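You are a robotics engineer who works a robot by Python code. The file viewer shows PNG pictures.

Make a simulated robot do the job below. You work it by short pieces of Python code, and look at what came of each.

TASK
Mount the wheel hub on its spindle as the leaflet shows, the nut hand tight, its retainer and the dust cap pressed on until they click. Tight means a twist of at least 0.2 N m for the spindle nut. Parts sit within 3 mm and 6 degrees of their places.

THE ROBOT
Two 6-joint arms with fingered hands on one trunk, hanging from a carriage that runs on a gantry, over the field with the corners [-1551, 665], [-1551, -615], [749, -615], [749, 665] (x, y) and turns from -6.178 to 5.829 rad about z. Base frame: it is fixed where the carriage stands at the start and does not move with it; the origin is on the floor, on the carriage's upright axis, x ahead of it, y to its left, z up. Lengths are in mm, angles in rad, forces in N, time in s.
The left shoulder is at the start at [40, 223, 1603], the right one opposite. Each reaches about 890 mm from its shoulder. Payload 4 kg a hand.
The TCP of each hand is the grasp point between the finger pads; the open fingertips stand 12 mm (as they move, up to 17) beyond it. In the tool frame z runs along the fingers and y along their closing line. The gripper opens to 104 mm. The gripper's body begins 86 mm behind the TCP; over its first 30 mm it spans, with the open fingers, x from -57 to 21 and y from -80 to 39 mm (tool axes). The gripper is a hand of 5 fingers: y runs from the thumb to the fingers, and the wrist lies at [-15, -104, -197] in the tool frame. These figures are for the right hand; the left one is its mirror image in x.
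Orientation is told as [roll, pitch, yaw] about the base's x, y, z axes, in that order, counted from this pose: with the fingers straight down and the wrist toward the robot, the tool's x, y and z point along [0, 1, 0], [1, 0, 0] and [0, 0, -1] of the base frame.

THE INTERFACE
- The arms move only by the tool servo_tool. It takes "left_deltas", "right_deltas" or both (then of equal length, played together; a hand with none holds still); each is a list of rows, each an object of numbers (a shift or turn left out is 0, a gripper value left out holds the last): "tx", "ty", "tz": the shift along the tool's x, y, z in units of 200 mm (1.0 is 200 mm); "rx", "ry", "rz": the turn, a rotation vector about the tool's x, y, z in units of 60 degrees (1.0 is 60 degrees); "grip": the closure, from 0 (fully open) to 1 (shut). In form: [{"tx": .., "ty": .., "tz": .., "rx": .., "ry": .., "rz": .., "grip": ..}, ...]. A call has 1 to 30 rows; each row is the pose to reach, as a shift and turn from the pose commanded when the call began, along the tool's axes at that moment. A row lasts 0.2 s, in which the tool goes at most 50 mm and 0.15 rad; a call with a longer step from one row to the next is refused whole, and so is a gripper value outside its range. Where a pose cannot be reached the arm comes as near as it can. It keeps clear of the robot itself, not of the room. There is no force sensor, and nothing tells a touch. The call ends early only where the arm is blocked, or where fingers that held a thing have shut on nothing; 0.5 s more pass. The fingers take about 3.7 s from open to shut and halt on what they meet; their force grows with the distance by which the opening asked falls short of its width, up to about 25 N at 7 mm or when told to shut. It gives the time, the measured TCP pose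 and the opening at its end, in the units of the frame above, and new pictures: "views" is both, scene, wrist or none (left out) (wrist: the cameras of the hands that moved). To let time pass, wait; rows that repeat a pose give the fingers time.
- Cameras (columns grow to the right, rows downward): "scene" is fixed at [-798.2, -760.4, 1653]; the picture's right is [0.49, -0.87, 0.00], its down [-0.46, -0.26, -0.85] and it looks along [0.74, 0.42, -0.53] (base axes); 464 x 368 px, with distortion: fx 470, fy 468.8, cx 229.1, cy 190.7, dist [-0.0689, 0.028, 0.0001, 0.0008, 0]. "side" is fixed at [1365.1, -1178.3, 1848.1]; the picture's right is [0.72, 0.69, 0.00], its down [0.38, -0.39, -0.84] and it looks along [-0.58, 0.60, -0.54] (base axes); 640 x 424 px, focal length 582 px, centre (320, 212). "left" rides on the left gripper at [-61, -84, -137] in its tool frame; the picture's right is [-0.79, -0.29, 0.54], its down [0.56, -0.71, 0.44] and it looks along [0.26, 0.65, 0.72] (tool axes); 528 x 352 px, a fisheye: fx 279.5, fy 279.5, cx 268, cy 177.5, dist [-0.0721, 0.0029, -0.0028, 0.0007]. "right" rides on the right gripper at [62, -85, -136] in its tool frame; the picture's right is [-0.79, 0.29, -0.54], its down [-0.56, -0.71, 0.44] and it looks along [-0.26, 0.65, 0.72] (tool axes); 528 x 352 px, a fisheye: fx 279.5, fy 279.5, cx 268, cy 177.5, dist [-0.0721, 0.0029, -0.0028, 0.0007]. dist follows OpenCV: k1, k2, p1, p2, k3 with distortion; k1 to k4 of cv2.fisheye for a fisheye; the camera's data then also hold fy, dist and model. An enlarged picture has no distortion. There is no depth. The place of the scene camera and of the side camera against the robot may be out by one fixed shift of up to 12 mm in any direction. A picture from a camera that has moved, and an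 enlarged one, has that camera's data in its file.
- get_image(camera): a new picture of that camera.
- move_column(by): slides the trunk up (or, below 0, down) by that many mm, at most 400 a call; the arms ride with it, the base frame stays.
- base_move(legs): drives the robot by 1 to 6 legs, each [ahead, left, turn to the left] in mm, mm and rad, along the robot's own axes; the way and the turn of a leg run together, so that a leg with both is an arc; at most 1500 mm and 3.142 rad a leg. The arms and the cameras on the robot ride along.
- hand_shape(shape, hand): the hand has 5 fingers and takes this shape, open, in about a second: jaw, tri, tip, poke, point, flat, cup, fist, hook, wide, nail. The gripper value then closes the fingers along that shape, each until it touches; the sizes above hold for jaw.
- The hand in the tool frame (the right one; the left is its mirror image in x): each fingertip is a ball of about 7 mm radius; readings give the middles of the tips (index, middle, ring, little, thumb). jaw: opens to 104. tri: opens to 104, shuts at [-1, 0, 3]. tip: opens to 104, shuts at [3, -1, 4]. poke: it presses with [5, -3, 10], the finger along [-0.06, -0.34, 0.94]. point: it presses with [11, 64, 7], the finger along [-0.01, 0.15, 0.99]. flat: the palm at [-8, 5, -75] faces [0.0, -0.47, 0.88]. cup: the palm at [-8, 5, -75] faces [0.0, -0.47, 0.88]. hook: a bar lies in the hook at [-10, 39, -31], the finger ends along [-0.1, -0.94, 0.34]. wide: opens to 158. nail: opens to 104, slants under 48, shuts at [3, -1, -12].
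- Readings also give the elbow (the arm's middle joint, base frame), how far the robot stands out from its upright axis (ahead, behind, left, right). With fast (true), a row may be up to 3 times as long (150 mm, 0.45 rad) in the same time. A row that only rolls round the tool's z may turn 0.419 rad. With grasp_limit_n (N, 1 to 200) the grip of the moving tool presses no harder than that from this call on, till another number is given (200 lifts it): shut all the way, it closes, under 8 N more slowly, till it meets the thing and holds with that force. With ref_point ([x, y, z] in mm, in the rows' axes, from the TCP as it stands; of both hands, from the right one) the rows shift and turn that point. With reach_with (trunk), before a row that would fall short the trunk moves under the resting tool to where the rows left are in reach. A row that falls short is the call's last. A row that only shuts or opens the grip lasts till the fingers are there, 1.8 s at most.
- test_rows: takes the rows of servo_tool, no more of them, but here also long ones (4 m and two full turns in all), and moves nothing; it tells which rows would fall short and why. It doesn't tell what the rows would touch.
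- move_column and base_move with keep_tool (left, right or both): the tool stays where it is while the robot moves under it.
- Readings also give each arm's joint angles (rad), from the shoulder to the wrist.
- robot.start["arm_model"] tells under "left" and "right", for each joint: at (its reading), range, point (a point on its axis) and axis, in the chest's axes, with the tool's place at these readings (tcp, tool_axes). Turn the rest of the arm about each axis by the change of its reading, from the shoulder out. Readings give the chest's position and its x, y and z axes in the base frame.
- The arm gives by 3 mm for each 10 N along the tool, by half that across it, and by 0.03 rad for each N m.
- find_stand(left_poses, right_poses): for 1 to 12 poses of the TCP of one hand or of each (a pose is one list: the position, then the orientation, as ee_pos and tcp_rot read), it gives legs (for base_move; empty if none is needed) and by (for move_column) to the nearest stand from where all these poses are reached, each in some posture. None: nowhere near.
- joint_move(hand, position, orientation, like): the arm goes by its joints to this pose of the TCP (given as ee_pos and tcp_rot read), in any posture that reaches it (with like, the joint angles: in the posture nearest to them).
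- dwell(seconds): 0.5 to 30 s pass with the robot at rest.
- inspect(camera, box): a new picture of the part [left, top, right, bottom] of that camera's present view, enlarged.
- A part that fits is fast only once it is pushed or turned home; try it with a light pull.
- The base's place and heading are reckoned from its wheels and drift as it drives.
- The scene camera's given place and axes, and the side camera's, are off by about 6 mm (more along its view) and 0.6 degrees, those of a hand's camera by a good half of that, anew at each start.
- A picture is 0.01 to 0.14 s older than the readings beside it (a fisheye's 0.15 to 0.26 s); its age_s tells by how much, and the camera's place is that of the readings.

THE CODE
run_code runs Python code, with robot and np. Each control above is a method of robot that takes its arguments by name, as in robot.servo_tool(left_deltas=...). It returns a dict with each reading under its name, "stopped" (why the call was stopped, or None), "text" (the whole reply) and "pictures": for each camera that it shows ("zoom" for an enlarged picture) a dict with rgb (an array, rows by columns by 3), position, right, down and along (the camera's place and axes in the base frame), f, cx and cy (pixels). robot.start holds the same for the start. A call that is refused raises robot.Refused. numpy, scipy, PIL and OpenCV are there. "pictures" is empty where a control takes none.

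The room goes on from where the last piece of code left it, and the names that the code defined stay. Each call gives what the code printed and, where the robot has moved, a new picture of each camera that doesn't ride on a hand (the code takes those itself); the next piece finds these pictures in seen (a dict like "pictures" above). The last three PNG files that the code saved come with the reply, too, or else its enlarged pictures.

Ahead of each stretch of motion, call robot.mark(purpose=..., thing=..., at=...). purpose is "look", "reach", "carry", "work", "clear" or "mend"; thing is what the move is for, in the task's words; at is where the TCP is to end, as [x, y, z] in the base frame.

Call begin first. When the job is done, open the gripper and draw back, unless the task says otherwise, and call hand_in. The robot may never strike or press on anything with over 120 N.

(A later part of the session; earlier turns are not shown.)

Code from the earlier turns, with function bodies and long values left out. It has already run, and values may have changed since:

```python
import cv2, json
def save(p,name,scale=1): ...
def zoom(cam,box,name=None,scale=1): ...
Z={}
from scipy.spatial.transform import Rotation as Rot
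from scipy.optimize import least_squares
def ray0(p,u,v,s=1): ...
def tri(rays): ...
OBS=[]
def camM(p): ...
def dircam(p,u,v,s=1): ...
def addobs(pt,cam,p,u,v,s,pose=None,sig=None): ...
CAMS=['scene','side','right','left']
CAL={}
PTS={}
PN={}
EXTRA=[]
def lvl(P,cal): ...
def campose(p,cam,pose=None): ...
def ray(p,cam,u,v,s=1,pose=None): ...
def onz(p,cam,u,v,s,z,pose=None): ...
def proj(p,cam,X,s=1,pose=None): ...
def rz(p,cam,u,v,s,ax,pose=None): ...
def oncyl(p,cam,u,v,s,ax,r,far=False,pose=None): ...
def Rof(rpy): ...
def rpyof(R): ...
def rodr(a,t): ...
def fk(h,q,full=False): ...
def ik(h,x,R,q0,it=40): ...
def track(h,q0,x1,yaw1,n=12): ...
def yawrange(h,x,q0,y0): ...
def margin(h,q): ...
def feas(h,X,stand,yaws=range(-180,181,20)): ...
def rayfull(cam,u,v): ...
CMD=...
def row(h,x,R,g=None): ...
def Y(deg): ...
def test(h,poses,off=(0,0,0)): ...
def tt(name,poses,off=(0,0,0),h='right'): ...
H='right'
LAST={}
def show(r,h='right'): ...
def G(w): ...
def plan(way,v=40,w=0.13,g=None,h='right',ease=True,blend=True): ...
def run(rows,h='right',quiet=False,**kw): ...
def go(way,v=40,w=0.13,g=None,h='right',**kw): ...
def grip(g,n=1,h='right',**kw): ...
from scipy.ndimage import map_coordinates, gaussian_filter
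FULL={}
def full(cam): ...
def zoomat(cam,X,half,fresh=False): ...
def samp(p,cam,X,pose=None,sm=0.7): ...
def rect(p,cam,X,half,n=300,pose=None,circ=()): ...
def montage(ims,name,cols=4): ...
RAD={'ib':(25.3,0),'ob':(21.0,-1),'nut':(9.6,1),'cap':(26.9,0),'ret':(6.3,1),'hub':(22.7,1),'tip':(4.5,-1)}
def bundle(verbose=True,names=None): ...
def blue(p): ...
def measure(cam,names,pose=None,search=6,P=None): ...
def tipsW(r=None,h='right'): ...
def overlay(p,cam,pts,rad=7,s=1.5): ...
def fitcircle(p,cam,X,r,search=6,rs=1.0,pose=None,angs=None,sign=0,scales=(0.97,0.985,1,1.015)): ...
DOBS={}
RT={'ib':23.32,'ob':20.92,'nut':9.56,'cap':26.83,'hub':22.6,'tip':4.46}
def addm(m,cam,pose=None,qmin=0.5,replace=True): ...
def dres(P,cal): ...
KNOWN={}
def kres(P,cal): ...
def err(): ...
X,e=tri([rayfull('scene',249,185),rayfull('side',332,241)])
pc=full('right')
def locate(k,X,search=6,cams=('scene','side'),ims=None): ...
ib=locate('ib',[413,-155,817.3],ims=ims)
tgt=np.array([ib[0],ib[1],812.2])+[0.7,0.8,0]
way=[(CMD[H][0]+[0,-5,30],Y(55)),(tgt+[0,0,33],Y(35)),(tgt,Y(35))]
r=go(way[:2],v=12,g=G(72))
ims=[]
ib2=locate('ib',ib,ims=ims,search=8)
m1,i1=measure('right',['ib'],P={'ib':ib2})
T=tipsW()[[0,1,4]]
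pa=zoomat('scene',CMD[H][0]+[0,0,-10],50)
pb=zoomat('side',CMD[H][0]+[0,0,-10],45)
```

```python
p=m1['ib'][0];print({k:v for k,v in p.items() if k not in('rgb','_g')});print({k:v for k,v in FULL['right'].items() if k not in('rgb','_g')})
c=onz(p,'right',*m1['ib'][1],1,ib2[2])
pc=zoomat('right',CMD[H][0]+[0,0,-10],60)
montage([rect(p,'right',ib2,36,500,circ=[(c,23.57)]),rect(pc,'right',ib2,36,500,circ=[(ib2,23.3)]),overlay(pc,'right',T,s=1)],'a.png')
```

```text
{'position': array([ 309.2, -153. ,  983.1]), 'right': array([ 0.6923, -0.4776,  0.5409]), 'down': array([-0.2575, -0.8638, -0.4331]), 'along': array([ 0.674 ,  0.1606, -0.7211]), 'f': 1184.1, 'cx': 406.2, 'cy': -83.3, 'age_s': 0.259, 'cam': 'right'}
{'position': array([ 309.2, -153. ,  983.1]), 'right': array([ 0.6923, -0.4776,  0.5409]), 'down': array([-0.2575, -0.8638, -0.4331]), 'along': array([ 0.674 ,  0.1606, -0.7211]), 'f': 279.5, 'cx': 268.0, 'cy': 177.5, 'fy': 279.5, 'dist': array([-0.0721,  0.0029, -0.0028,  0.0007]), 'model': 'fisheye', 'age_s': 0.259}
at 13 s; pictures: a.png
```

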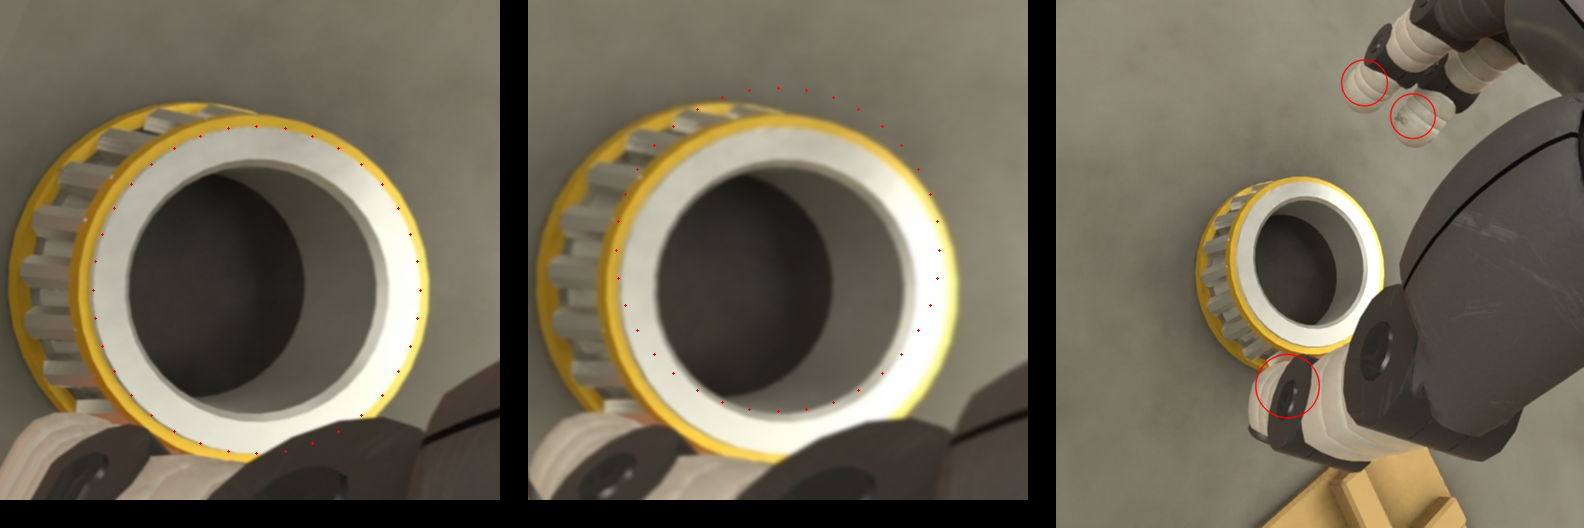

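```python
def settle(t=0.5):
    r=robot.dwell(seconds=t);show(r);FULL.pop('right',None);return r
r=settle()
m1,i1=measure('right',['ib'],P={'ib':ib2});print(FULL['right']['position'],r['right_fingertips'])
T=tipsW()[[0,1,4]]
pa=zoomat('scene',CMD[H][0]+[0,0,-10],50);pb=zoomat('side',CMD[H][0]+[0,0,-10],45);pc=zoomat('right',CMD[H][0]+[0,0,-10],60)
montage([overlay(pa,'scene',T,s=1.2),overlay(pb,'side',T,s=1.1)],'a.png');save(overlay(pc,'right',T,s=1.2),'b.png')
```

```text
t 13.1 stopped None | pos [ 413.  -154.2  845.5] rpy(deg) [ 0.   0.2 35.2] w 71.9 | err [-0.3  0.   0.3] [-0.13  0.19  0.24] | q [-0.2   0.2   0.    1.21  0.94 -0.62 -1.21] chest [115.3, 134.0, 1602.9]
right ib [ 0.63 -0.03  0.  ] 23.53 1.0
[ 309.3 -152.8  983.2] [[9.4, 43.2, 4.1], [-9.7, 43.4, 4.0], [-25.9, -6.7, -56.3], [-41.3, -10.2, -61.9], [0.0, -43.5, 2.1]]
at 13 s; pictures: scene, side, a.png, b.png
```

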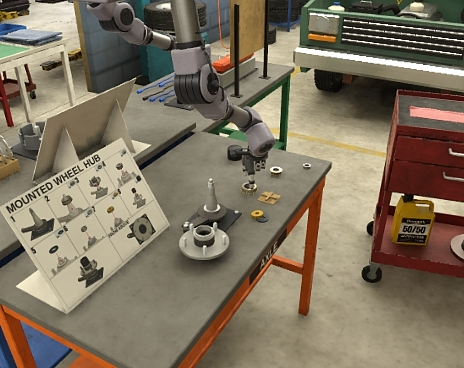

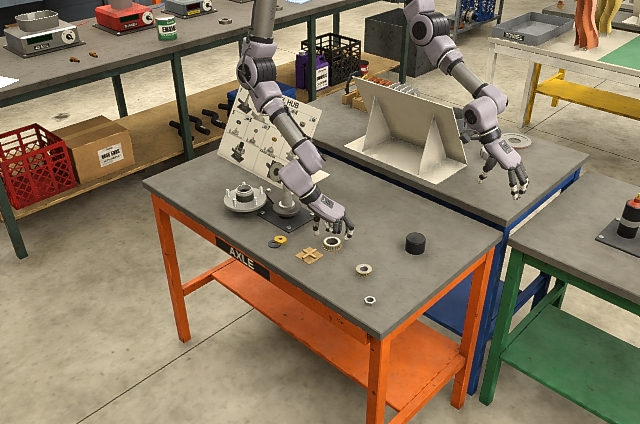

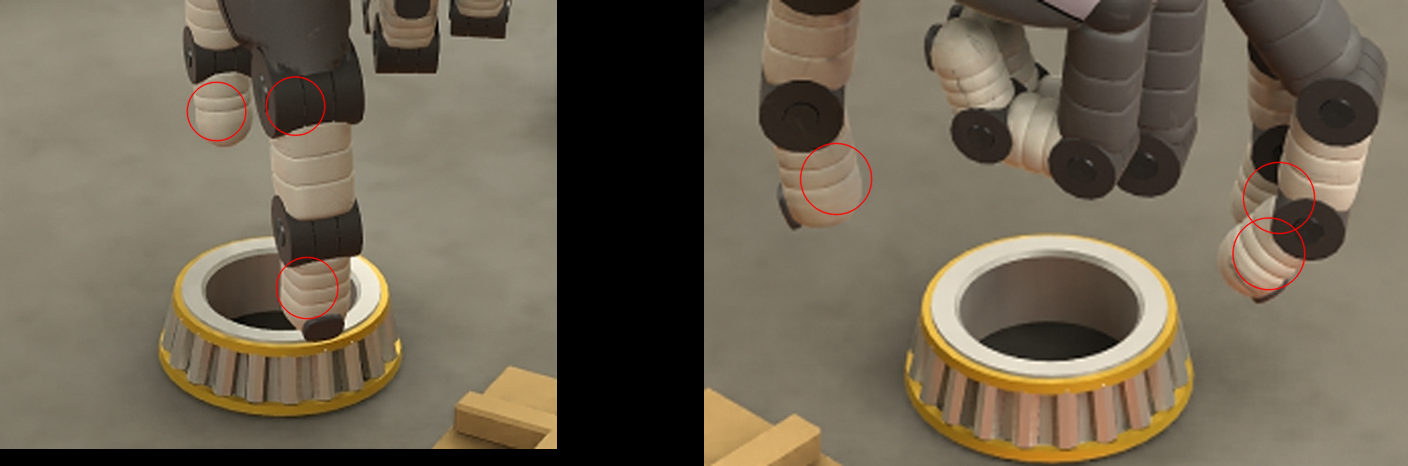

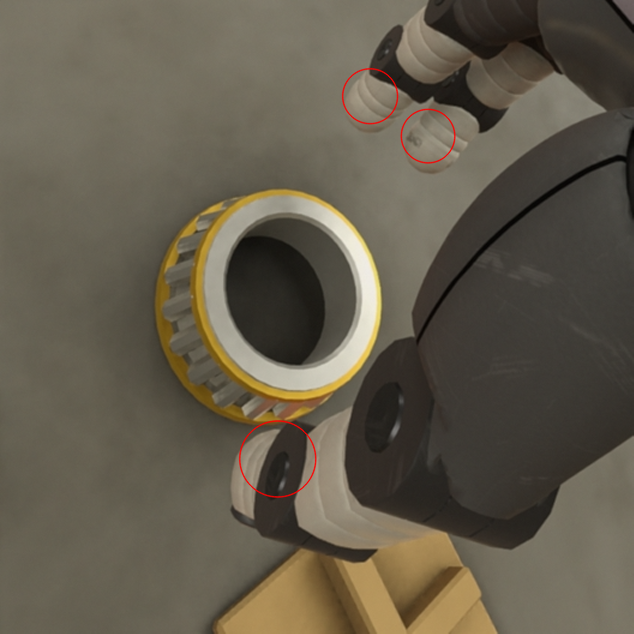

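```python
Rs=[Rof([0,-0.002,0.001]).T@camM(Z['r0a']),Rof(LAST['right_tcp_rot']).T@camM(FULL['right'])]
print([Rot.from_matrix(Rs[0].T@R).as_rotvec()*1e3 for R in Rs])
CT_R=Rot.from_matrix(Rs).mean().as_matrix();CT_p=np.array([61.5,-84.7,-136.6])
def fixhand(p):
    x,R=CMD['right'];M=R@CT_R;p['position0']=p['position'];p['position']=x+R@CT_p;p['right'],p['down'],p['along']=M.T;p['cmd']=(x.copy(),R.copy());return p
def full(cam):
    p=robot.get_image(camera=cam)['pictures'][cam];FULL[cam]=fixhand(p) if cam=='right' else p;return FULL[cam]
def zoom(cam,box,name=None,scale=1):
    p=robot.inspect(camera=cam,box=box)['pictures']['zoom']
    if cam=='right': fixhand(p)
    if name: save(p,name,scale)
    return p
full('right')
def tipsC(): return CMD[H][0]+np.array(LAST['right_fingertips'])[[0,1,4]]@CMD[H][1].T
T=tipsC()
pf=zoomat('right',T[:2].mean(0),24);pt=zoomat('right',T[2],20)
pa=zoomat('scene',T[0],18);pa2=zoomat('scene',T[2],18);pb=zoomat('side',T[1],18);pb2=zoomat('side',T[2],18)
montage([overlay(pf,'right',T,s=1),overlay(pt,'right',T,s=1)],'a.png')
montage([overlay(pa,'scene',T,s=1),overlay(pa2,'scene',T,s=1)],'b.png')
montage([overlay(pb,'side',T,s=1),overlay(pb2,'side',T,s=1)],'c.png')
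```

```text
[array([0., 0., 0.]), array([1.6615, 1.1318, 1.2239])]
at 13 s; pictures: a.png, b.png, c.png
```

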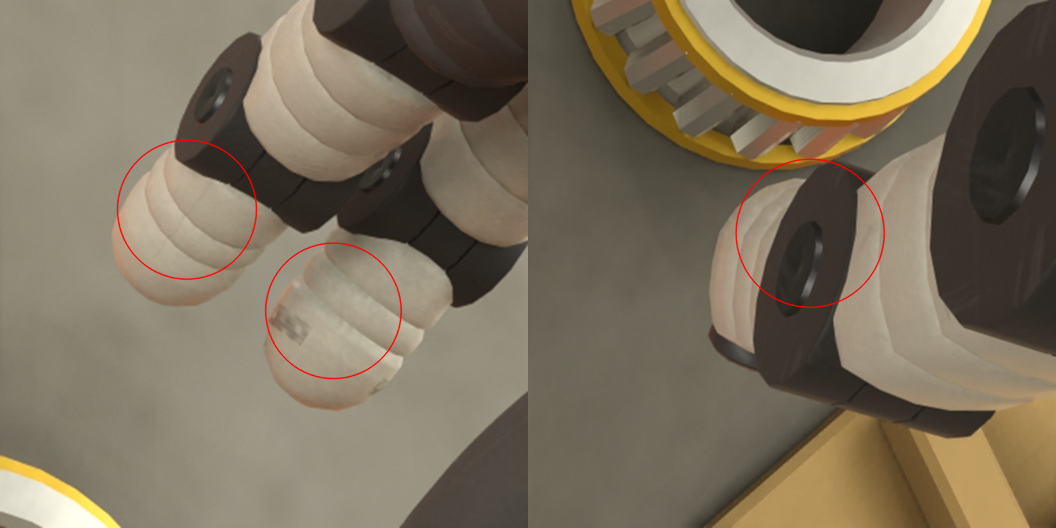

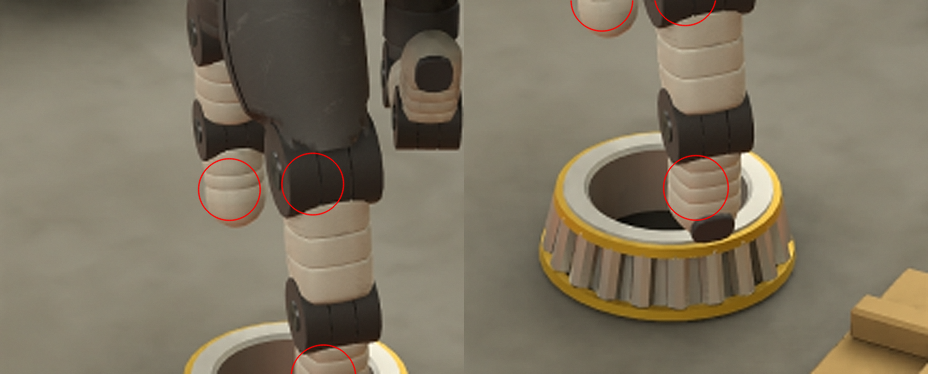

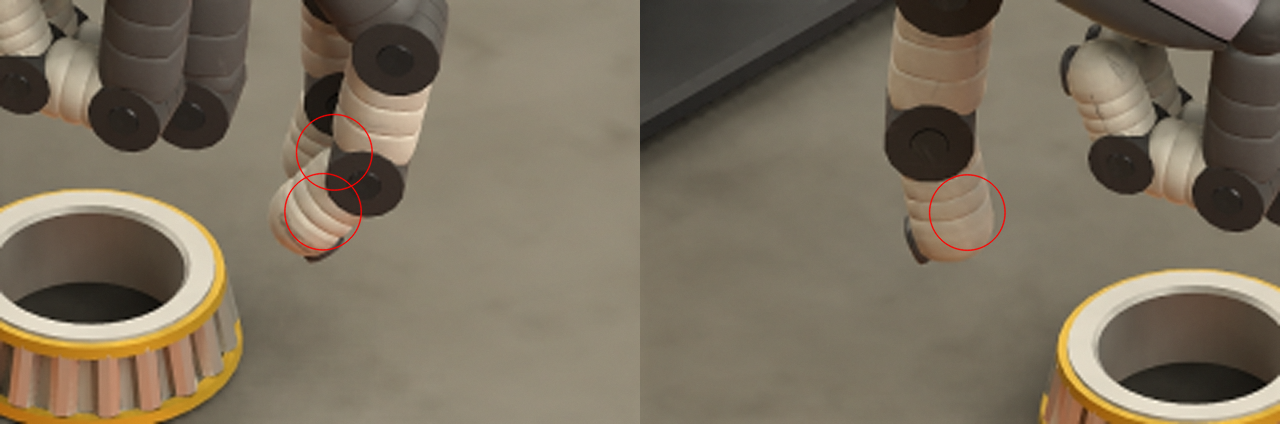

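```python
OBS[:]=[o for o in OBS if o[2]!='r2' and not o[0].startswith('f_')]
for k in list(DOBS):
    if k[1]=='r2': del DOBS[k]
KNOWN.clear()
# earlier hover: commanded pose, fixed cameras only (loose)
ims=[]
PTS['ibB']=ib2;RT['ibB']=RT['ib']
for c,ps in(('scene',None),('side',None),('right','r3')):
    m,_=measure(c,['ib'],P={'ib':ib2});addm({'ibB':m['ib']},c,ps)
TOOLPT={}
for n,X in zip(['g_i','g_m','g_t'],T): TOOLPT[n]=(X.copy(),'r3',FULL['right']['position'].copy(),0.5);PTS[n]=X.copy()
addobs('g_i','right',pf,181,237,1,'r3',0.0015);addobs('g_m','right',pf,334,341,1,'r3',0.0015);addobs('g_t','right',pt,259,268,1,'r3',0.005)
addobs('g_i','scene',pa,234,195,1,sig=0.0003);addobs('g_t','scene',pa2,240,196,1,sig=0.0004)
addobs('g_m','side',pb,308,217,1,sig=0.0003);addobs('g_t','side',pb2,313,220,1,sig=0.0003)
POSESIG={'r0':([1.5,1.5,3],[2,2,1.2]),'l0':([1.5,1.5,3],[2,2,1.2]),'r1':([1.5]*3,[1.2]*3)}
def bundle(verbose=True,names=None):
    pts=sorted({o[0] for o in OBS}); poses=sorted({o[2] for o in OBS if o[2]})
    x0=np.zeros(27+6*len(poses)+3*len(pts)); off=27+6*len(poses)
    for i,c in enumerate(CAMS): x0[6*i:6*i+6]=np.r_[CAL[c]]
    x0[24:27]=CAL['shift']
    for i,k in enumerate(pts):
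        x0[off+3*i:off+3*i+3]=PTS[k] if k in PTS else tri([(o[4],o[3]@o[5]) for o in OBS if o[0]==k])[0]
    def unpack(x):
        cal={c:(x[6*i:6*i+3],x[6*i+3:6*i+6]) for i,c in enumerate(CAMS)}; cal['shift']=x[24:27]
        pn={k:(x[27+6*i:30+6*i],x[30+6*i:33+6*i]) for i,k in enumerate(poses)}
        P={k:x[off+3*i:off+3*i+3] for i,k in enumerate(pts)}
        return cal,pn,P
    def res(x,det=False):
        cal,pn,P=unpack(x);r=[];D=[]
        RC={c:Rot.from_rotvec(cal[c][0]*1e-3).as_matrix() for c in CAMS}
        RP={k:Rot.from_rotvec(pn[k][0]*1e-3).as_matrix() for k in poses}
        for pt,cam,pose,C,pos,d,sig in OBS:
            o=pos+C@cal[cam][1];M=C@RC[cam]
            if cam in('scene','side'): o=o+cal['shift']
            if pose: o=o+pn[pose][1];M=RP[pose]@M
            e=M.T@(P[pt]-o);n=np.linalg.norm(e);r+=list((e/n-d)/sig);D.append((pt,cam,pose,round(float(np.linalg.norm(e/n-d)*n),2)))
        if det: return D
        for c in CAMS:
            k=1 if c in('scene','side') else 0.55
            r+=list(cal[c][0]/(7*k))+list(cal[c][1]/(np.array([4,4,7])*k))
        r+=list(cal['shift']/5)
        for k in poses:
            a,b=POSESIG.get(k,([2]*3,[0.6]*3));r+=list(pn[k][0]/a)+list(pn[k][1]/b)
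        for k,(X,ps,cp,s) in TOOLPT.items(): r+=list((P[k]-(cp+pn[ps][1]+RP[ps]@(X-cp)))/s)
        for f in EXTRA: r+=list(f(P,cal))
        return np.array(r)
    s=least_squares(res,x0)
    cal,pn,P=unpack(s.x);CAL.update(cal);PTS.update(P);PN.update(pn)
    cov=np.linalg.inv(s.jac.T@s.jac);sd=np.sqrt(np.diag(cov))
    if verbose:
        print('cost',round(s.cost,1),'right',cal['right'][0].round(1),cal['right'][1].round(1),'sd',sd[12:18].round(1))
        for i,k in enumerate(pts):
            if names is None or k in names: print(k,P[k].round(1),sd[off+3*i:off+3*i+3].round(1))
        print([d for d in res(s.x,True) if d[3]>0.5],{k:np.r_[v].round(1).tolist() for k,v in pn.items()})
bundle(names=['ib','ibB','tip','nut']);print(CMD[H][0])
save(np.zeros((8,8,3),np.uint8),'a.png')
```

```text
scene ib [0.05 0.08 0.  ] 23.24 0.79
side ib [ 0.01 -0.05  0.  ] 23.32 1.0
right ib [-0.35  0.21  0.  ] 23.44 1.0
cost 18.9 right [ 3.2  2.  -3.2] [ 2.8 -6.5  0.7] sd [2.5 2.4 2.2 0.6 0.6 0.9]
ib [402.3 -59.  818.4] [0.8 0.8 0.8]
ibB [ 413.8 -152.4  818.4] [0.7 0.7 0.7]
nut [ 657.2 -266.9  811.9] [0.8 0.8 0.9]
tip [ 200.1 -134.4  950.2] [0.9 0.9 0.9]
[('cap', 'right', 'r0', 0.55), ('nut', 'left', 'l0', 0.61), ('g_t', 'right', 'r3', 1.13)] {'l0': [0.2, 0.1, -2.0, 0.5, 0.7, 0.3], 'r0': [0.1, 0.2, -1.1, 0.3, 1.1, -0.0], 'r1': [-0.3, -0.0, 0.3, -0.2, -0.0, -0.9], 'r3': [-0.1, -0.4, 0.3, -0.0, -0.1, 0.2]}
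[ 413.2696 -154.2437  845.2   ]
at 13 s; pictures: a.png
```

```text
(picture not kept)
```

```python
def views(X,half=45,name='a.png',hand=True,hh=None):
    pa=zoomat('scene',X,half);pb=zoomat('side',X,half);ims=[pa['rgb'][:,20:444],pb['rgb'][:,108:532]]
    if hand:
        pc=zoomat('right',X,hh or half,True);ims.append(cv2.resize(pc['rgb'],(424,424),interpolation=cv2.INTER_AREA))
    montage(ims,name);return pa,pb
tgt=np.array([413.8,-152.4,812.6])
r=go([(tgt,Y(35))],v=17,g=G(64))
r=grip(G(48),grasp_limit_n=5);settle();print(LAST['right_fingertips'])
x=locate('ib',PTS['ibB']);m1,i1=measure('right',['ib'],P={'ib':x})
views(tgt);
```

```text
t 13.9 stopped None | pos [ 413.7 -154.   813.7] rpy(deg) [ 0.   0.2 35.2] w 59.7 | err [-0.1 -1.6  1.1] [-0.13  0.19  0.24] | q [-0.1   0.19  0.    0.99  1.09 -0.57 -1.41] chest [115.3, 134.0, 1602.9]
t 15.0 stopped None | pos [ 413.3 -153.9  813.7] rpy(deg) [ 0.   0.2 35.2] w 48.9 | err [-0.5 -1.5  1.1] [-0.13  0.19  0.24] | q [-0.1   0.19  0.    0.99  1.09 -0.57 -1.41] chest [115.4, 134.0, 1602.9]
t 15.5 stopped None | pos [ 413.7 -153.8  813.9] rpy(deg) [ 0.   0.2 35.2] w 48.8 | err [-0.1 -1.4  1.3] [-0.13  0.19  0.24] | q [-0.1   0.19  0.    0.99  1.09 -0.57 -1.41] chest [115.4, 134.0, 1602.9]
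[[8.0, 31.6, 3.6], [-10.3, 30.8, 3.5], [-27.3, -5.3, -61.5], [-41.9, -8.7, -69.1], [-0.1, -32.8, 3.5]]
scene ib [ 0.13 -0.14  0.  ] 23.67 0.59
side ib [0.67 0.31 0.  ] 23.36 0.68
-> ib [ 414.39 -152.21  818.21] [0.19 0.19]
right ib [-1.21  0.01  0.  ] 23.47 0.69
at 15 s; pictures: scene, side, a.png
```

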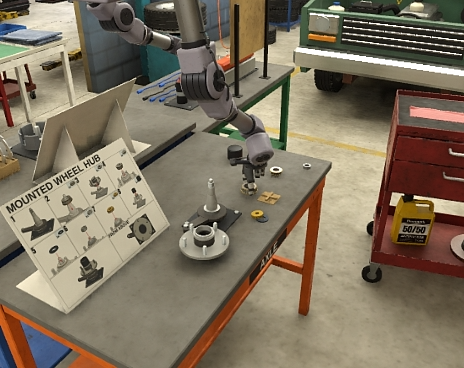

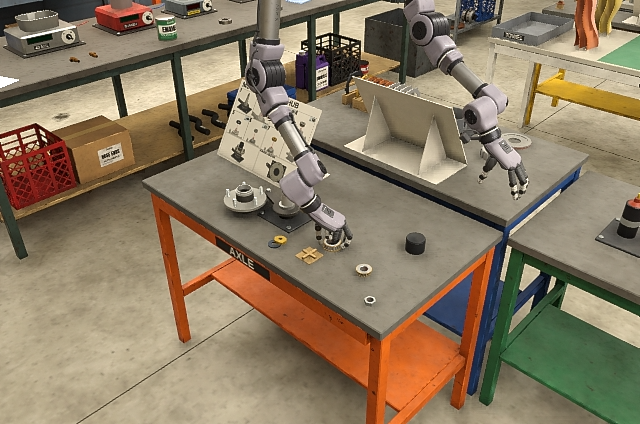

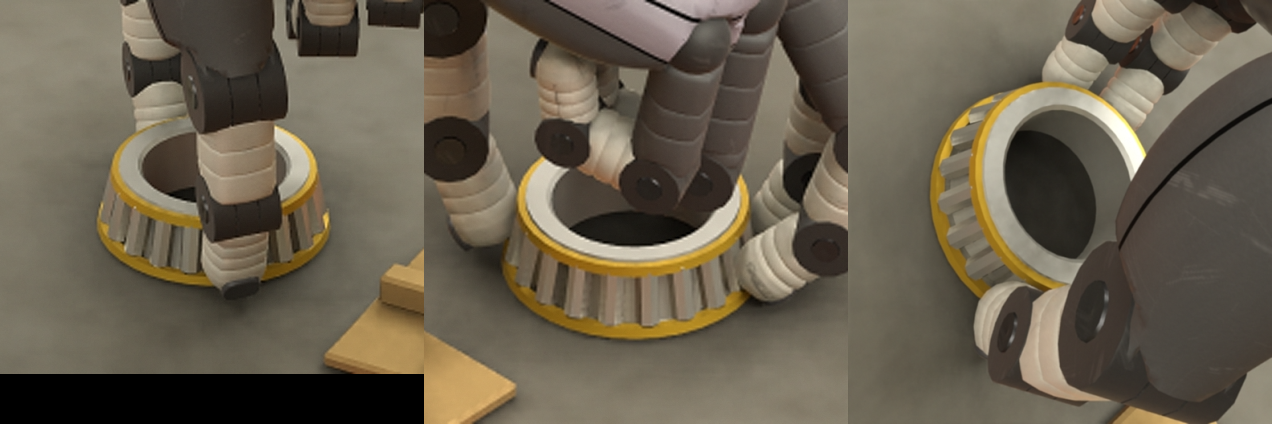

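```python
robot.mark(purpose='carry',thing='inner bearing',at=[200,-134.4,875])
r=grip(G(44),grasp_limit_n=5);print(r['right_fingertips'])
r=go([(tgt+[0,0,24],Y(35))],v=8);print(r['right_fingertips'])
x=locate('ib',PTS['ibB']+[0,0,24]);print(x-CMD[H][0])
views(CMD[H][0]);
```

```text
t 16.2 stopped None | pos [ 413.5 -154.   814. ] rpy(deg) [ 0.   0.2 35.4] w 47.9 | err [-0.3 -1.6  1.4] [-0.13  0.19  0.35] | q [-0.1   0.19  0.    0.99  1.09 -0.57 -1.41] chest [115.4, 134.0, 1602.9]
[[8.0, 31.6, 3.6], [-10.3, 30.8, 3.5], [-27.1, -5.0, -64.0], [-43.8, -7.8, -68.8], [0.7, -31.8, 2.7]]
t 17.5 stopped None | pos [ 413.2 -153.9  836.2] rpy(deg) [ 0.   0.3 35.2] w 41.7 | err [-0.6 -1.5 -0.4] [-0.2   0.28  0.24] | q [-0.18  0.19  0.    1.16  0.97 -0.6  -1.25] chest [115.3, 134.0, 1602.9]
[[8.0, 28.8, 3.6], [-10.5, 28.6, 4.0], [-25.8, -6.4, -56.8], [-42.0, -8.9, -63.8], [0.2, -29.4, 2.7]]
scene ib [0.17 5.99 0.  ] 22.64 0.41
side ib [-4.83  2.23  0.  ] 22.95 0.39
-> ib [ 409.67 -149.71  844.08] [1.57 1.57]
[-4.1305  2.6936  7.4758]
at 17 s; pictures: scene, side, a.png
```

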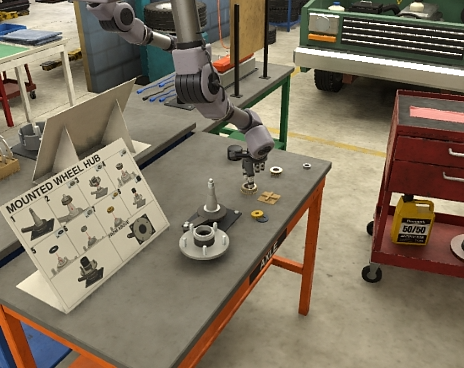

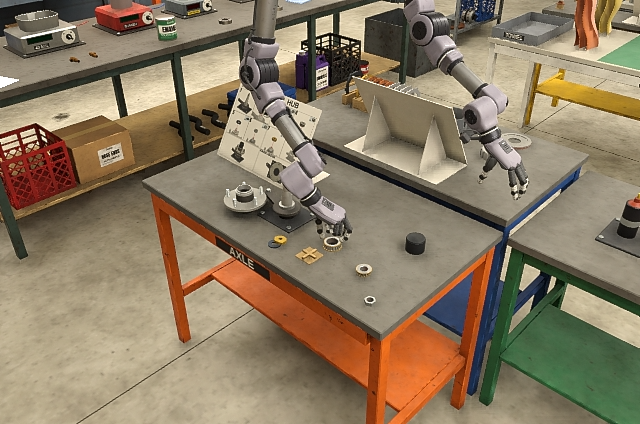

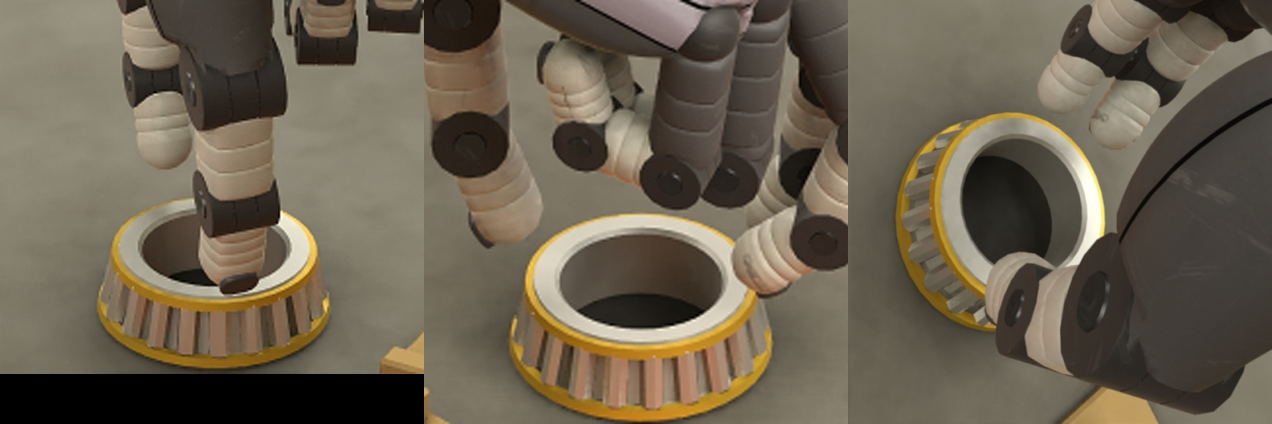

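```python
x=locate('ib',PTS['ibB']);print(x-PTS['ibB'])
robot.mark(purpose='mend',thing='inner bearing',at=[x[0],x[1],812])
tgt=np.array([x[0]+0.3,x[1]+0.8,811.8])
r=grip(G(62))
r=go([(tgt,Y(35))],v=13)
r=grip(G(40),grasp_limit_n=10);settle();print(LAST['right_fingertips'])
x2=locate('ib',x);m1,i1=measure('right',['ib'],P={'ib':x2})
views(tgt,40);
```

```text
scene ib [0.48 0.36 0.  ] 23.25 0.7
side ib [0.88 0.34 0.  ] 23.32 0.94
-> ib [ 414.51 -151.95  818.23] [0.01 0.01]
[ 0.731   0.4909 -0.1637]
t 18.4 stopped None | pos [ 413.4 -154.1  836.4] rpy(deg) [ 0.   0.2 35.2] w 61.1 | err [-0.4 -1.7 -0.2] [-0.13  0.19  0.24] | q [-0.18  0.19  0.    1.16  0.97 -0.61 -1.25] chest [115.3, 134.0, 1602.9]
t 19.3 stopped None | pos [ 415.3 -151.6  812.9] rpy(deg) [ 0.   0.2 35.2] w 61.3 | err [ 0.5 -0.5  1.1] [-0.13  0.19  0.24] | q [-0.09  0.18  0.    0.98  1.1  -0.56 -1.42] chest [115.3, 134.0, 1602.9]
t 20.6 stopped None | pos [ 415.3 -151.7  812.9] rpy(deg) [ 0.   0.2 35.2] w 48.0 | err [ 0.5 -0.6  1.1] [-0.13  0.19  0.24] | q [-0.09  0.18  0.    0.98  1.1  -0.56 -1.41] chest [115.3, 134.0, 1602.9]
t 21.1 stopped None | pos [ 415.7 -151.4  813. ] rpy(deg) [ 0.   0.2 35.2] w 47.0 | err [ 0.9 -0.3  1.2] [-0.13  0.19  0.24] | q [-0.09  0.18  0.    0.98  1.1  -0.56 -1.41] chest [115.3, 134.0, 1602.9]
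[[8.0, 29.9, 4.3], [-10.2, 28.4, 4.4], [-26.6, -6.1, -63.7], [-41.7, -9.5, -68.6], [0.0, -33.3, 2.7]]
scene ib [ 0.13 -0.01  0.  ] 23.39 0.59
side ib [0.29 0.19 0.  ] 23.38 0.7
-> ib [ 414.8  -151.82  818.18] [0.08 0.08]
right ib [-1.59 -0.08  0.  ] 23.43 0.76
at 21 s; pictures: scene, side, a.png
```

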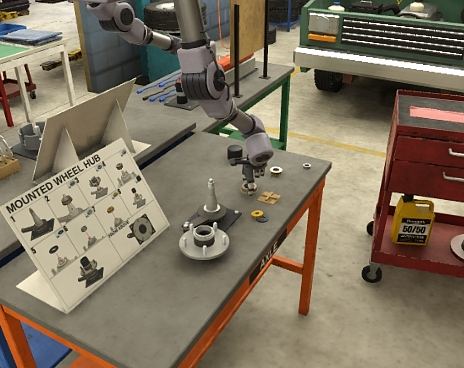

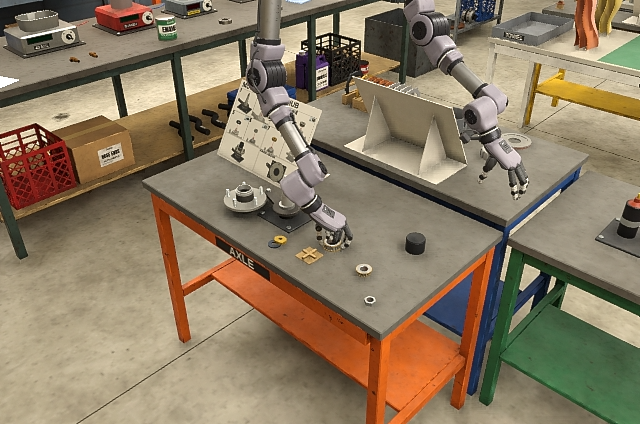

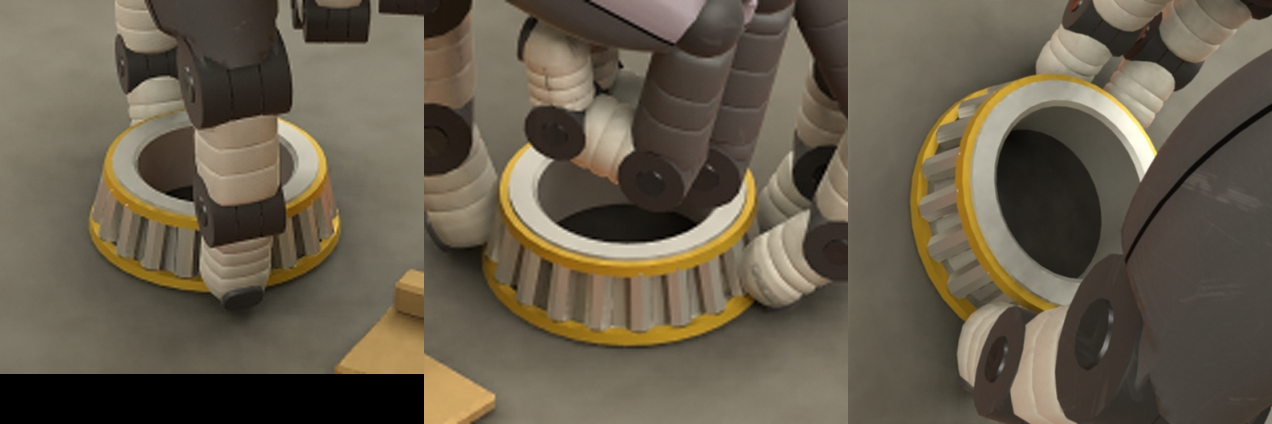

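```python
robot.mark(purpose='carry',thing='inner bearing',at=[200,-134.4,875])
r=go([(tgt+[0,0,8],Y(35))],v=3);print(r['right_fingertips'])
x=locate('ib',x2+[0,0,5],search=9);print(x-CMD[H][0])
views(CMD[H][0],40);
```

```text
t 22.1 stopped None | pos [ 415.5 -150.9  820.2] rpy(deg) [ 0.   0.2 35.2] w 46.3 | err [0.7 0.2 0.4] [-0.13  0.19  0.24] | q [-0.12  0.18  0.    1.03  1.05 -0.58 -1.36] chest [115.3, 134.1, 1602.9]
[[8.1, 29.4, 3.6], [-10.2, 28.4, 4.4], [-26.6, -4.2, -65.6], [-42.3, -8.5, -70.3], [0.0, -33.3, 2.7]]
scene ib [0.94 0.52 0.  ] 23.5 0.63
side ib [-0.4   1.89  0.  ] 23.58 0.62
-> ib [ 415.26 -151.23  823.83] [0.45 0.45]
[ 0.4471 -0.087   4.0334]
at 22 s; pictures: scene, side, a.png
```

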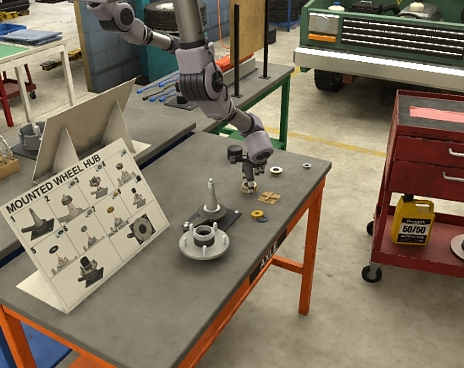

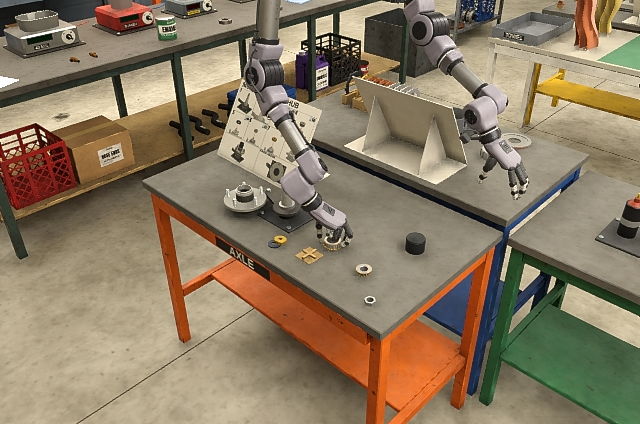

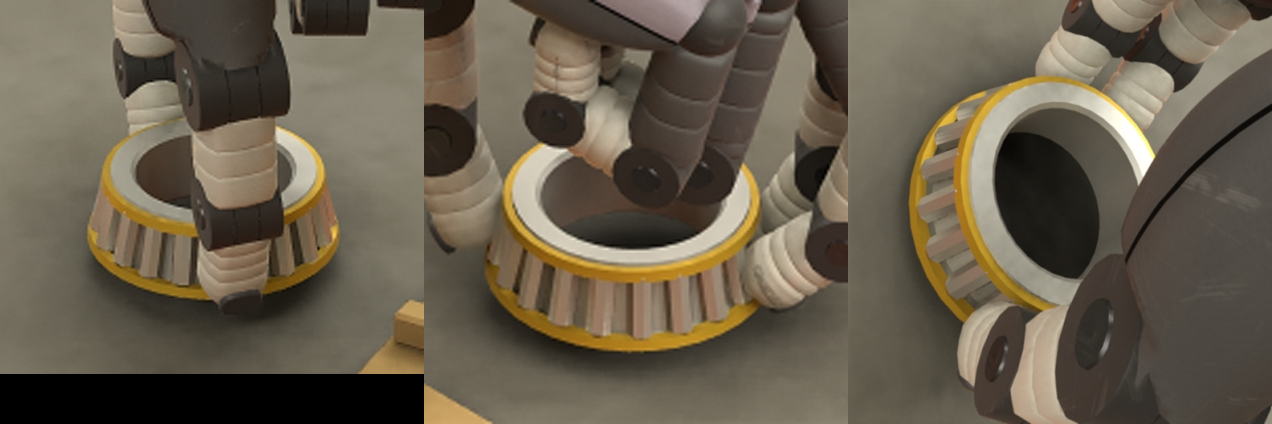

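```python
def circ3(c,a,b,r,th):
    Rm=Rot.from_rotvec([a,b,0]).as_matrix();U=np.stack([np.cos(th),np.sin(th),0*th],1)@Rm.T;return c,U
def fit3(k,X,cams=('scene','side'),search=6,tilt=(0,0),quiet=False,name=None):
    r,sg=RAD[k];r=RT.get(k,r);ps={};rays=[]
    for c in cams:
        p=zoomat(c,X,r+14,c=='right');ps[c]=(blue(p) if k in('ib','ob') else p,p)
        cc,rr,q=fitcircle(ps[c][0],c,X,r,search,sign=sg);o,_=campose(p,c);rays.append((o,(cc-o)/np.linalg.norm(cc-o)))
    x=np.r_[tri(rays)[0] if len(cams)>1 else cc,np.radians(tilt),r];th=np.radians(np.arange(0,360,4))
    for w in(1.5,1.0,0.6):
        c0,U=circ3(x[:3],x[3],x[4],x[5],th);ds=np.arange(-w,w+.001,0.04);Q=c0+(x[5]+ds)[None,:,None]*U[:,None,:];E=[];O=[]
        for c in cams:
            I=samp(ps[c][0],c,Q);gI=gaussian_filter(I,(0,2.5,0),order=(0,1,0),mode='nearest');m=np.linalg.norm(gI,axis=-1) if sg==0 else sg*gI.sum(-1)
            kk=m.argmax(1);ok=(kk>0)&(kk<len(ds)-1)&(m.max(1)>0.25*np.percentile(m.max(1),75));E.append(Q[np.arange(len(th)),kk][ok]);O.append(np.tile(campose(ps[c][0],c)[0],(ok.sum(),1)))
        E=np.vstack(E);O=np.vstack(O);D=E-O
        def res(y):
            n=Rot.from_rotvec([y[3],y[4],0]).apply([0,0,1]);t=((y[:3]-O)@n)/(D@n);return np.r_[np.linalg.norm(O+D*t[:,None]-y[:3],axis=1)-r]
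        s=least_squares(res,x[:5],loss='cauchy',f_scale=0.1,x_scale=[1,1,1,.03,.03]);x[:5]=s.x
    q=(np.abs(s.fun)<0.2).sum()/len(th)/len(cams)
    if not quiet: print(k,cams,'centre',x[:3].round(2),'tilt(deg about x,y)',np.degrees(x[3:5]).round(1),'q',round(q,2),'| in tool',(CMD[H][1].T@(x[:3]-CMD[H][0])).round(2))
    if name:
        ims=[]
        for c in cams:
            im=ps[c][1]['rgb'].copy();c0,U=circ3(x[:3],x[3],x[4],r,th[::2])
            for uv in proj(ps[c][1],c,c0+r*U): cv2.circle(im,(int(uv[0]),int(uv[1])),1,(255,0,0),-1)
            ims.append(im if c!='side' else im[:,80:560])
        montage(ims,name)
    return x[:3],np.degrees(x[3:5]),q
def blank():
    save(np.zeros((8,8,3),np.uint8),'z.png')
fit3('ib',x);fit3('ib',x,('right',))
settle(1.5)
fit3('ib',x,name='a.png');fit3('ib',x,('right',));
```

```text
ib ('scene', 'side') centre [ 415.36 -151.43  823.96] tilt(deg about x,y) [-1.2  0.3] q 0.51 | in tool [-0.54  0.28 -4.16]
ib ('right',) centre [ 415.23 -151.57  822.36] tilt(deg about x,y) [-0.5 -1.6] q 0.67 | in tool [-0.58  0.1  -2.56]
t 23.6 stopped None | pos [ 415.1 -151.   819.9] rpy(deg) [ 0.   0.2 35.2] w 45.0 | err [0.3 0.1 0.1] [-0.13  0.19  0.24] | q [-0.12  0.18  0.    1.03  1.05 -0.58 -1.36] chest [115.3, 134.0, 1602.9]
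ib ('scene', 'side') centre [ 415.02 -151.2   820.7 ] tilt(deg about x,y) [-1.5 -0.7] q 0.53 | in tool [-0.16  0.14 -0.9 ]
ib ('right',) centre [ 415.31 -151.47  819.65] tilt(deg about x,y) [-1.  -1.7] q 0.66 | in tool [-0.55  0.22  0.15]
at 24 s; pictures: scene, side, a.png
```

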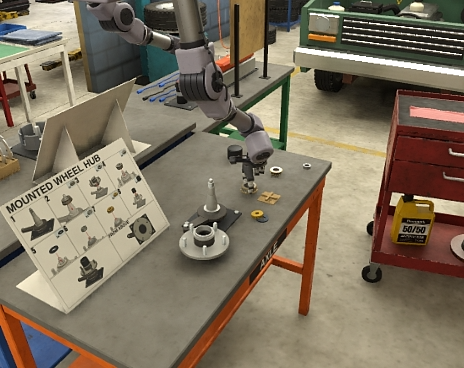

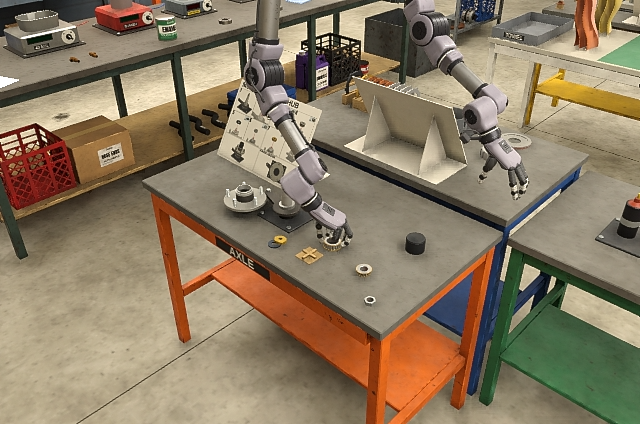

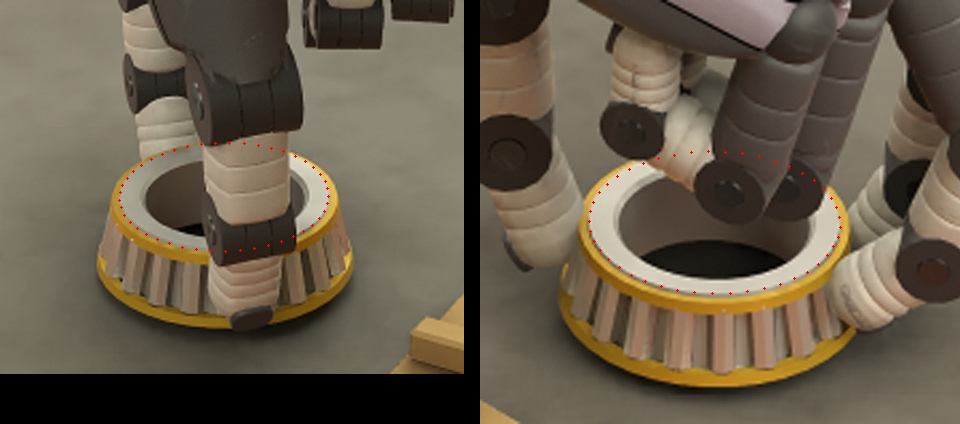

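```python
SP=np.array([200.1,-134.4])
pts=[(413,-151,830),(395,-150,866),(364,-147,903),(329,-144,936),(289,-141,963),(245,-138,979),(212,-135,982),(*SP,977),(*SP,960),(*SP,930),(*SP,902),(*SP,886),(*SP,878)]
yw=[37,43,51,59,67,75,82,85,85,85,85,85,85]
carry=[(np.array(p,float),Y(a),None) for p,a in zip(pts,yw)]
t_=test(H,[c[:2] for c in carry]).split('\n')[0];print(t_);assert 'every row' in t_
robot.mark(purpose='mend',thing='inner bearing',at=tgt.tolist())
run([(tgt+[0,0,5.5],Y(35),None),(tgt+[0,0,4],Y(35),G(55)),(tgt+[0,0,1],Y(35),G(55)),(tgt,Y(35),G(55))])
x=locate('ib',[415,-151.4,818.3]);assert np.linalg.norm(x[:2]-tgt[:2])<2
r=grip(G(40),n=3,grasp_limit_n=10);print(r['right_fingertips']);assert 46<r['right_width']<49
robot.mark(purpose='carry',thing='inner bearing',at=[*SP,878])
r=run(carry);print(r['right_fingertips'])
views([*SP,885],60);
```

```text
every row is in reach
t 24.9 stopped None | pos [ 415.8 -152.3  812.1] rpy(deg) [-0.1  0.2 35.2] w 54.8 | err [ 1.  -1.2  0.3] [-0.23  0.12  0.24] | q [-0.09  0.18  0.    0.97  1.1  -0.56 -1.42] chest [115.4, 134.0, 1602.9]
scene ib [-0.5  -1.22  0.  ] 23.64 0.5
side ib [-0.13 -0.92  0.  ] 23.25 0.67
-> ib [ 414.82 -152.37  818.17] [0.13 0.13]
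t 26.4 stopped None | pos [ 415.3 -152.6  812.1] rpy(deg) [ 0.   0.2 35.2] w 47.5 | err [ 0.5 -1.5  0.3] [-0.13  0.19  0.24] | q [-0.09  0.18  0.    0.97  1.1  -0.56 -1.42] chest [115.3, 134.0, 1602.9]
[[8.1, 29.1, 4.1], [-9.6, 30.2, 4.3], [-25.9, -7.0, -63.0], [-42.4, -8.7, -67.3], [-0.1, -33.4, 3.5]]
t 27.5 stopped stopped in row 4 (right hand): the held thing left the tool; the commanded pose is now the measured one | pos [ 367.1 -148.4  900.3] rpy(deg) [ 0.1  0.2 50.5] w 37.9 | err [167.  -14.   22.3] [ -0.14   0.12 -34.47] | q [-0.39  0.26  0.    1.55  0.94 -0.84 -1.26] chest [115.5, 134.1, 1602.9]
time_s: 27.5
left_ee_pos: [734.0, 200.1, 980.0]
left_tcp_rot: [0.002, 0.001, 0.003]
left_width: 103.7
left_shape: jaw
left_fingertips: [[-11.0, 57.8, 3.3], [10.1, 58.6, 4.2], [30.9, 58.5, -0.3], [55.6, 55.6, -17.9], [0.5, -59.3, 2.1]]
left_joint angles: [0.607, -0.133, 0.0, 0.538, 2.861, 0.515, -2.901]
left_elbow: [374.6, 311.7, 1339.6]
right_ee_pos: [367.1, -148.4, 900.3]
right_tcp_rot: [0.001, 0.003, 0.882]
right_width: 37.9
right_shape: tri
right_fingertips: [[8.7, 26.7, 3.7], [-10.1, 26.8, 4.1], [-25.6, -7.7, -55.9], [-41.2, -10.4, -61.8], [0.6, -26.3, 3.2]]
right_joint angles: [-0.391, 0.
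Traceback (most recent call last):
  File "code36", line 11, in <module>
    r=run(carry);print(r['right_fingertips'])
  File "code18", line 32, in run
    print(r['text'][:600]);raise RuntimeError('stopped')
                           ^^^^^^^^^^^^^^^^^^^^^^^^^^^^^
RuntimeError: stopped
at 28 s; pictures: scene, side, 243_zoom.png, 245_zoom.png
```

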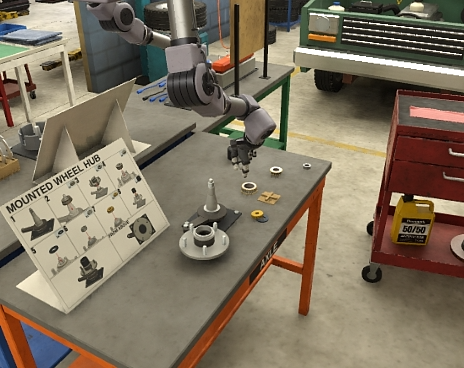

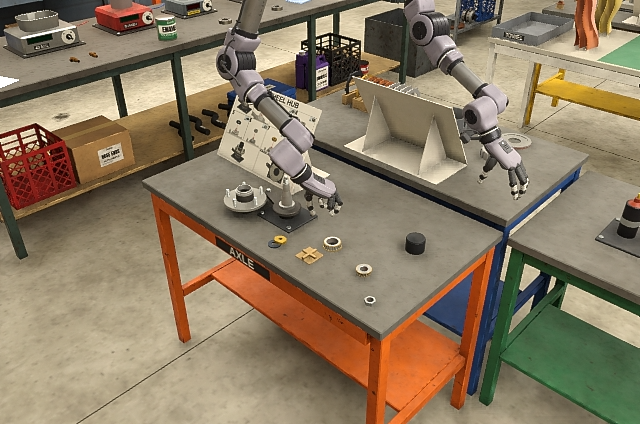

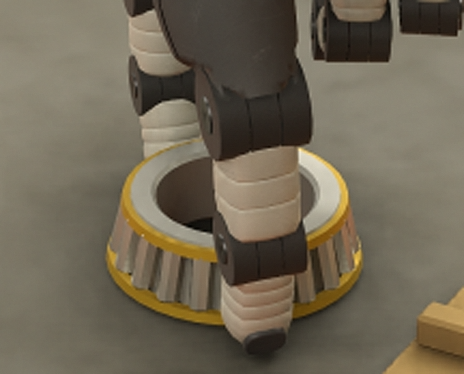

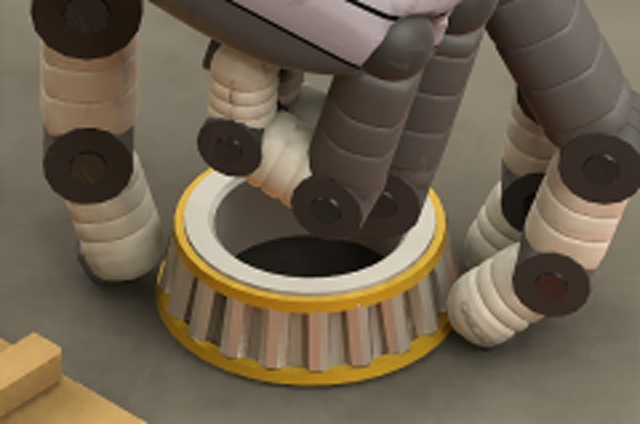

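```python
def resync(h='right'):
    CMD[h]=[np.array(LAST[h+'_ee_pos'],float),Rof(LAST[h+'_tcp_rot'])];FULL.pop('right',None)
def run(rows,h='right',quiet=False,**kw):
    for i in range(0,len(rows),30):
        ch=rows[i:i+30]
        r=robot.servo_tool(**{h+'_deltas':[row(h,*c) for c in ch]},**kw);FULL.pop('right',None)
        CMD[h]=[np.array(ch[-1][0],float),ch[-1][1]]
        if not quiet or r['stopped']: show(r,h)
        else: LAST.update(r)
        if r['stopped']:
            resync(h);raise RuntimeError('stopped')
    return r
resync()
x=locate('ib',[414.8,-152.4,818.3],search=10)
fit3('ib',x,name='a.png');
```

```text
scene ib [0.07 0.67 0.  ] 23.37 0.98
side ib [-0.39  0.67  0.  ] 23.34 0.98
-> ib [ 414.58 -151.9   818.49] [0.02 0.02]
ib ('scene', 'side') centre [ 414.62 -151.88  818.51] tilt(deg about x,y) [ 0.1 -0.1] q 0.89 | in tool [-38.98  27.76  81.67]
at 28 s; pictures: a.png
```

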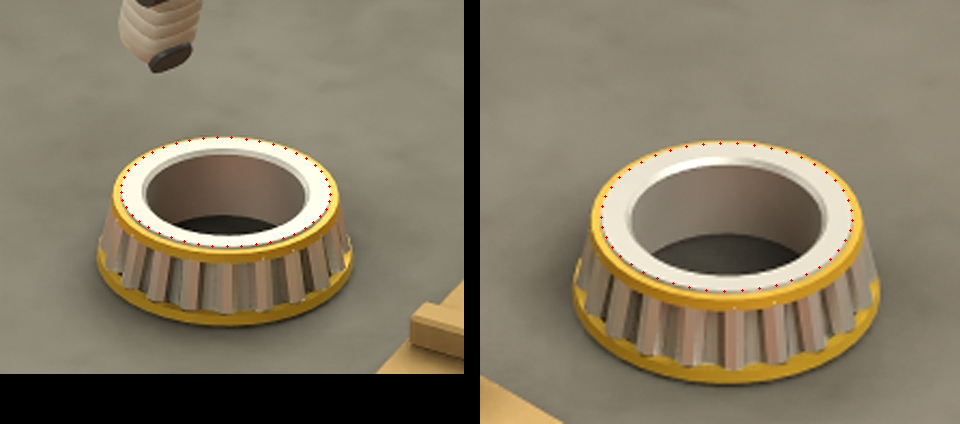

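```python
ibx=x.copy();tgt=np.array([ibx[0],ibx[1],812.2])
robot.mark(purpose='mend',thing='inner bearing',at=tgt.tolist())
r=go([(tgt+[0,0,26],Y(35)),(tgt,Y(35))],v=16,g=G(60));settle()
fit3('ib',ibx);c,_,_=fit3('ib',ibx,('right',));m1,_=measure('right',['ib'],P={'ib':ibx})
blank()
```

```text
t 29.4 stopped None | pos [ 413.6 -151.8  812. ] rpy(deg) [ 0.1  0.1 34.9] w 59.2 | err [-1.   0.1 -0.2] [ 0.01  0.08 -0.11] | q [-0.1   0.18  0.    0.98  1.1  -0.56 -1.41] chest [115.4, 134.0, 1603.0]
t 29.9 stopped None | pos [ 413.1 -152.   812.1] rpy(deg) [ 0.1  0.2 34.9] w 59.4 | err [-1.5 -0.1 -0.1] [-0.05  0.17 -0.11] | q [-0.1   0.18  0.    0.98  1.09 -0.56 -1.41] chest [115.3, 134.0, 1602.9]
ib ('scene', 'side') centre [ 414.6  -151.86  818.36] tilt(deg about x,y) [-0.2 -0.2] q 0.48 | in tool [ 0.02  0.04 -6.16]
ib ('right',) centre [ 414.58 -152.84  817.74] tilt(deg about x,y) [ 0.1 -1. ] q 0.67 | in tool [-0.78 -0.54 -5.54]
right ib [-0.45 -1.16  0.  ] 23.5 0.77
at 30 s; pictures: scene, side, z.png
```

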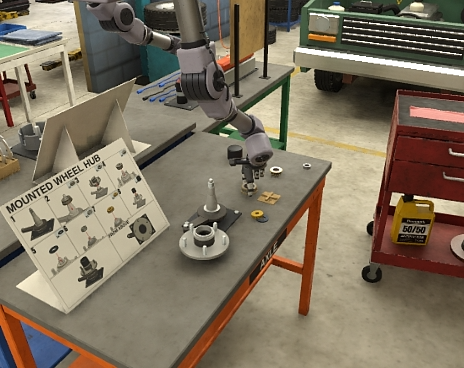

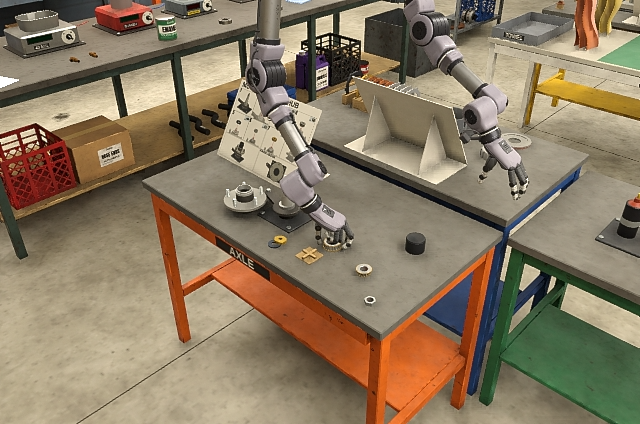

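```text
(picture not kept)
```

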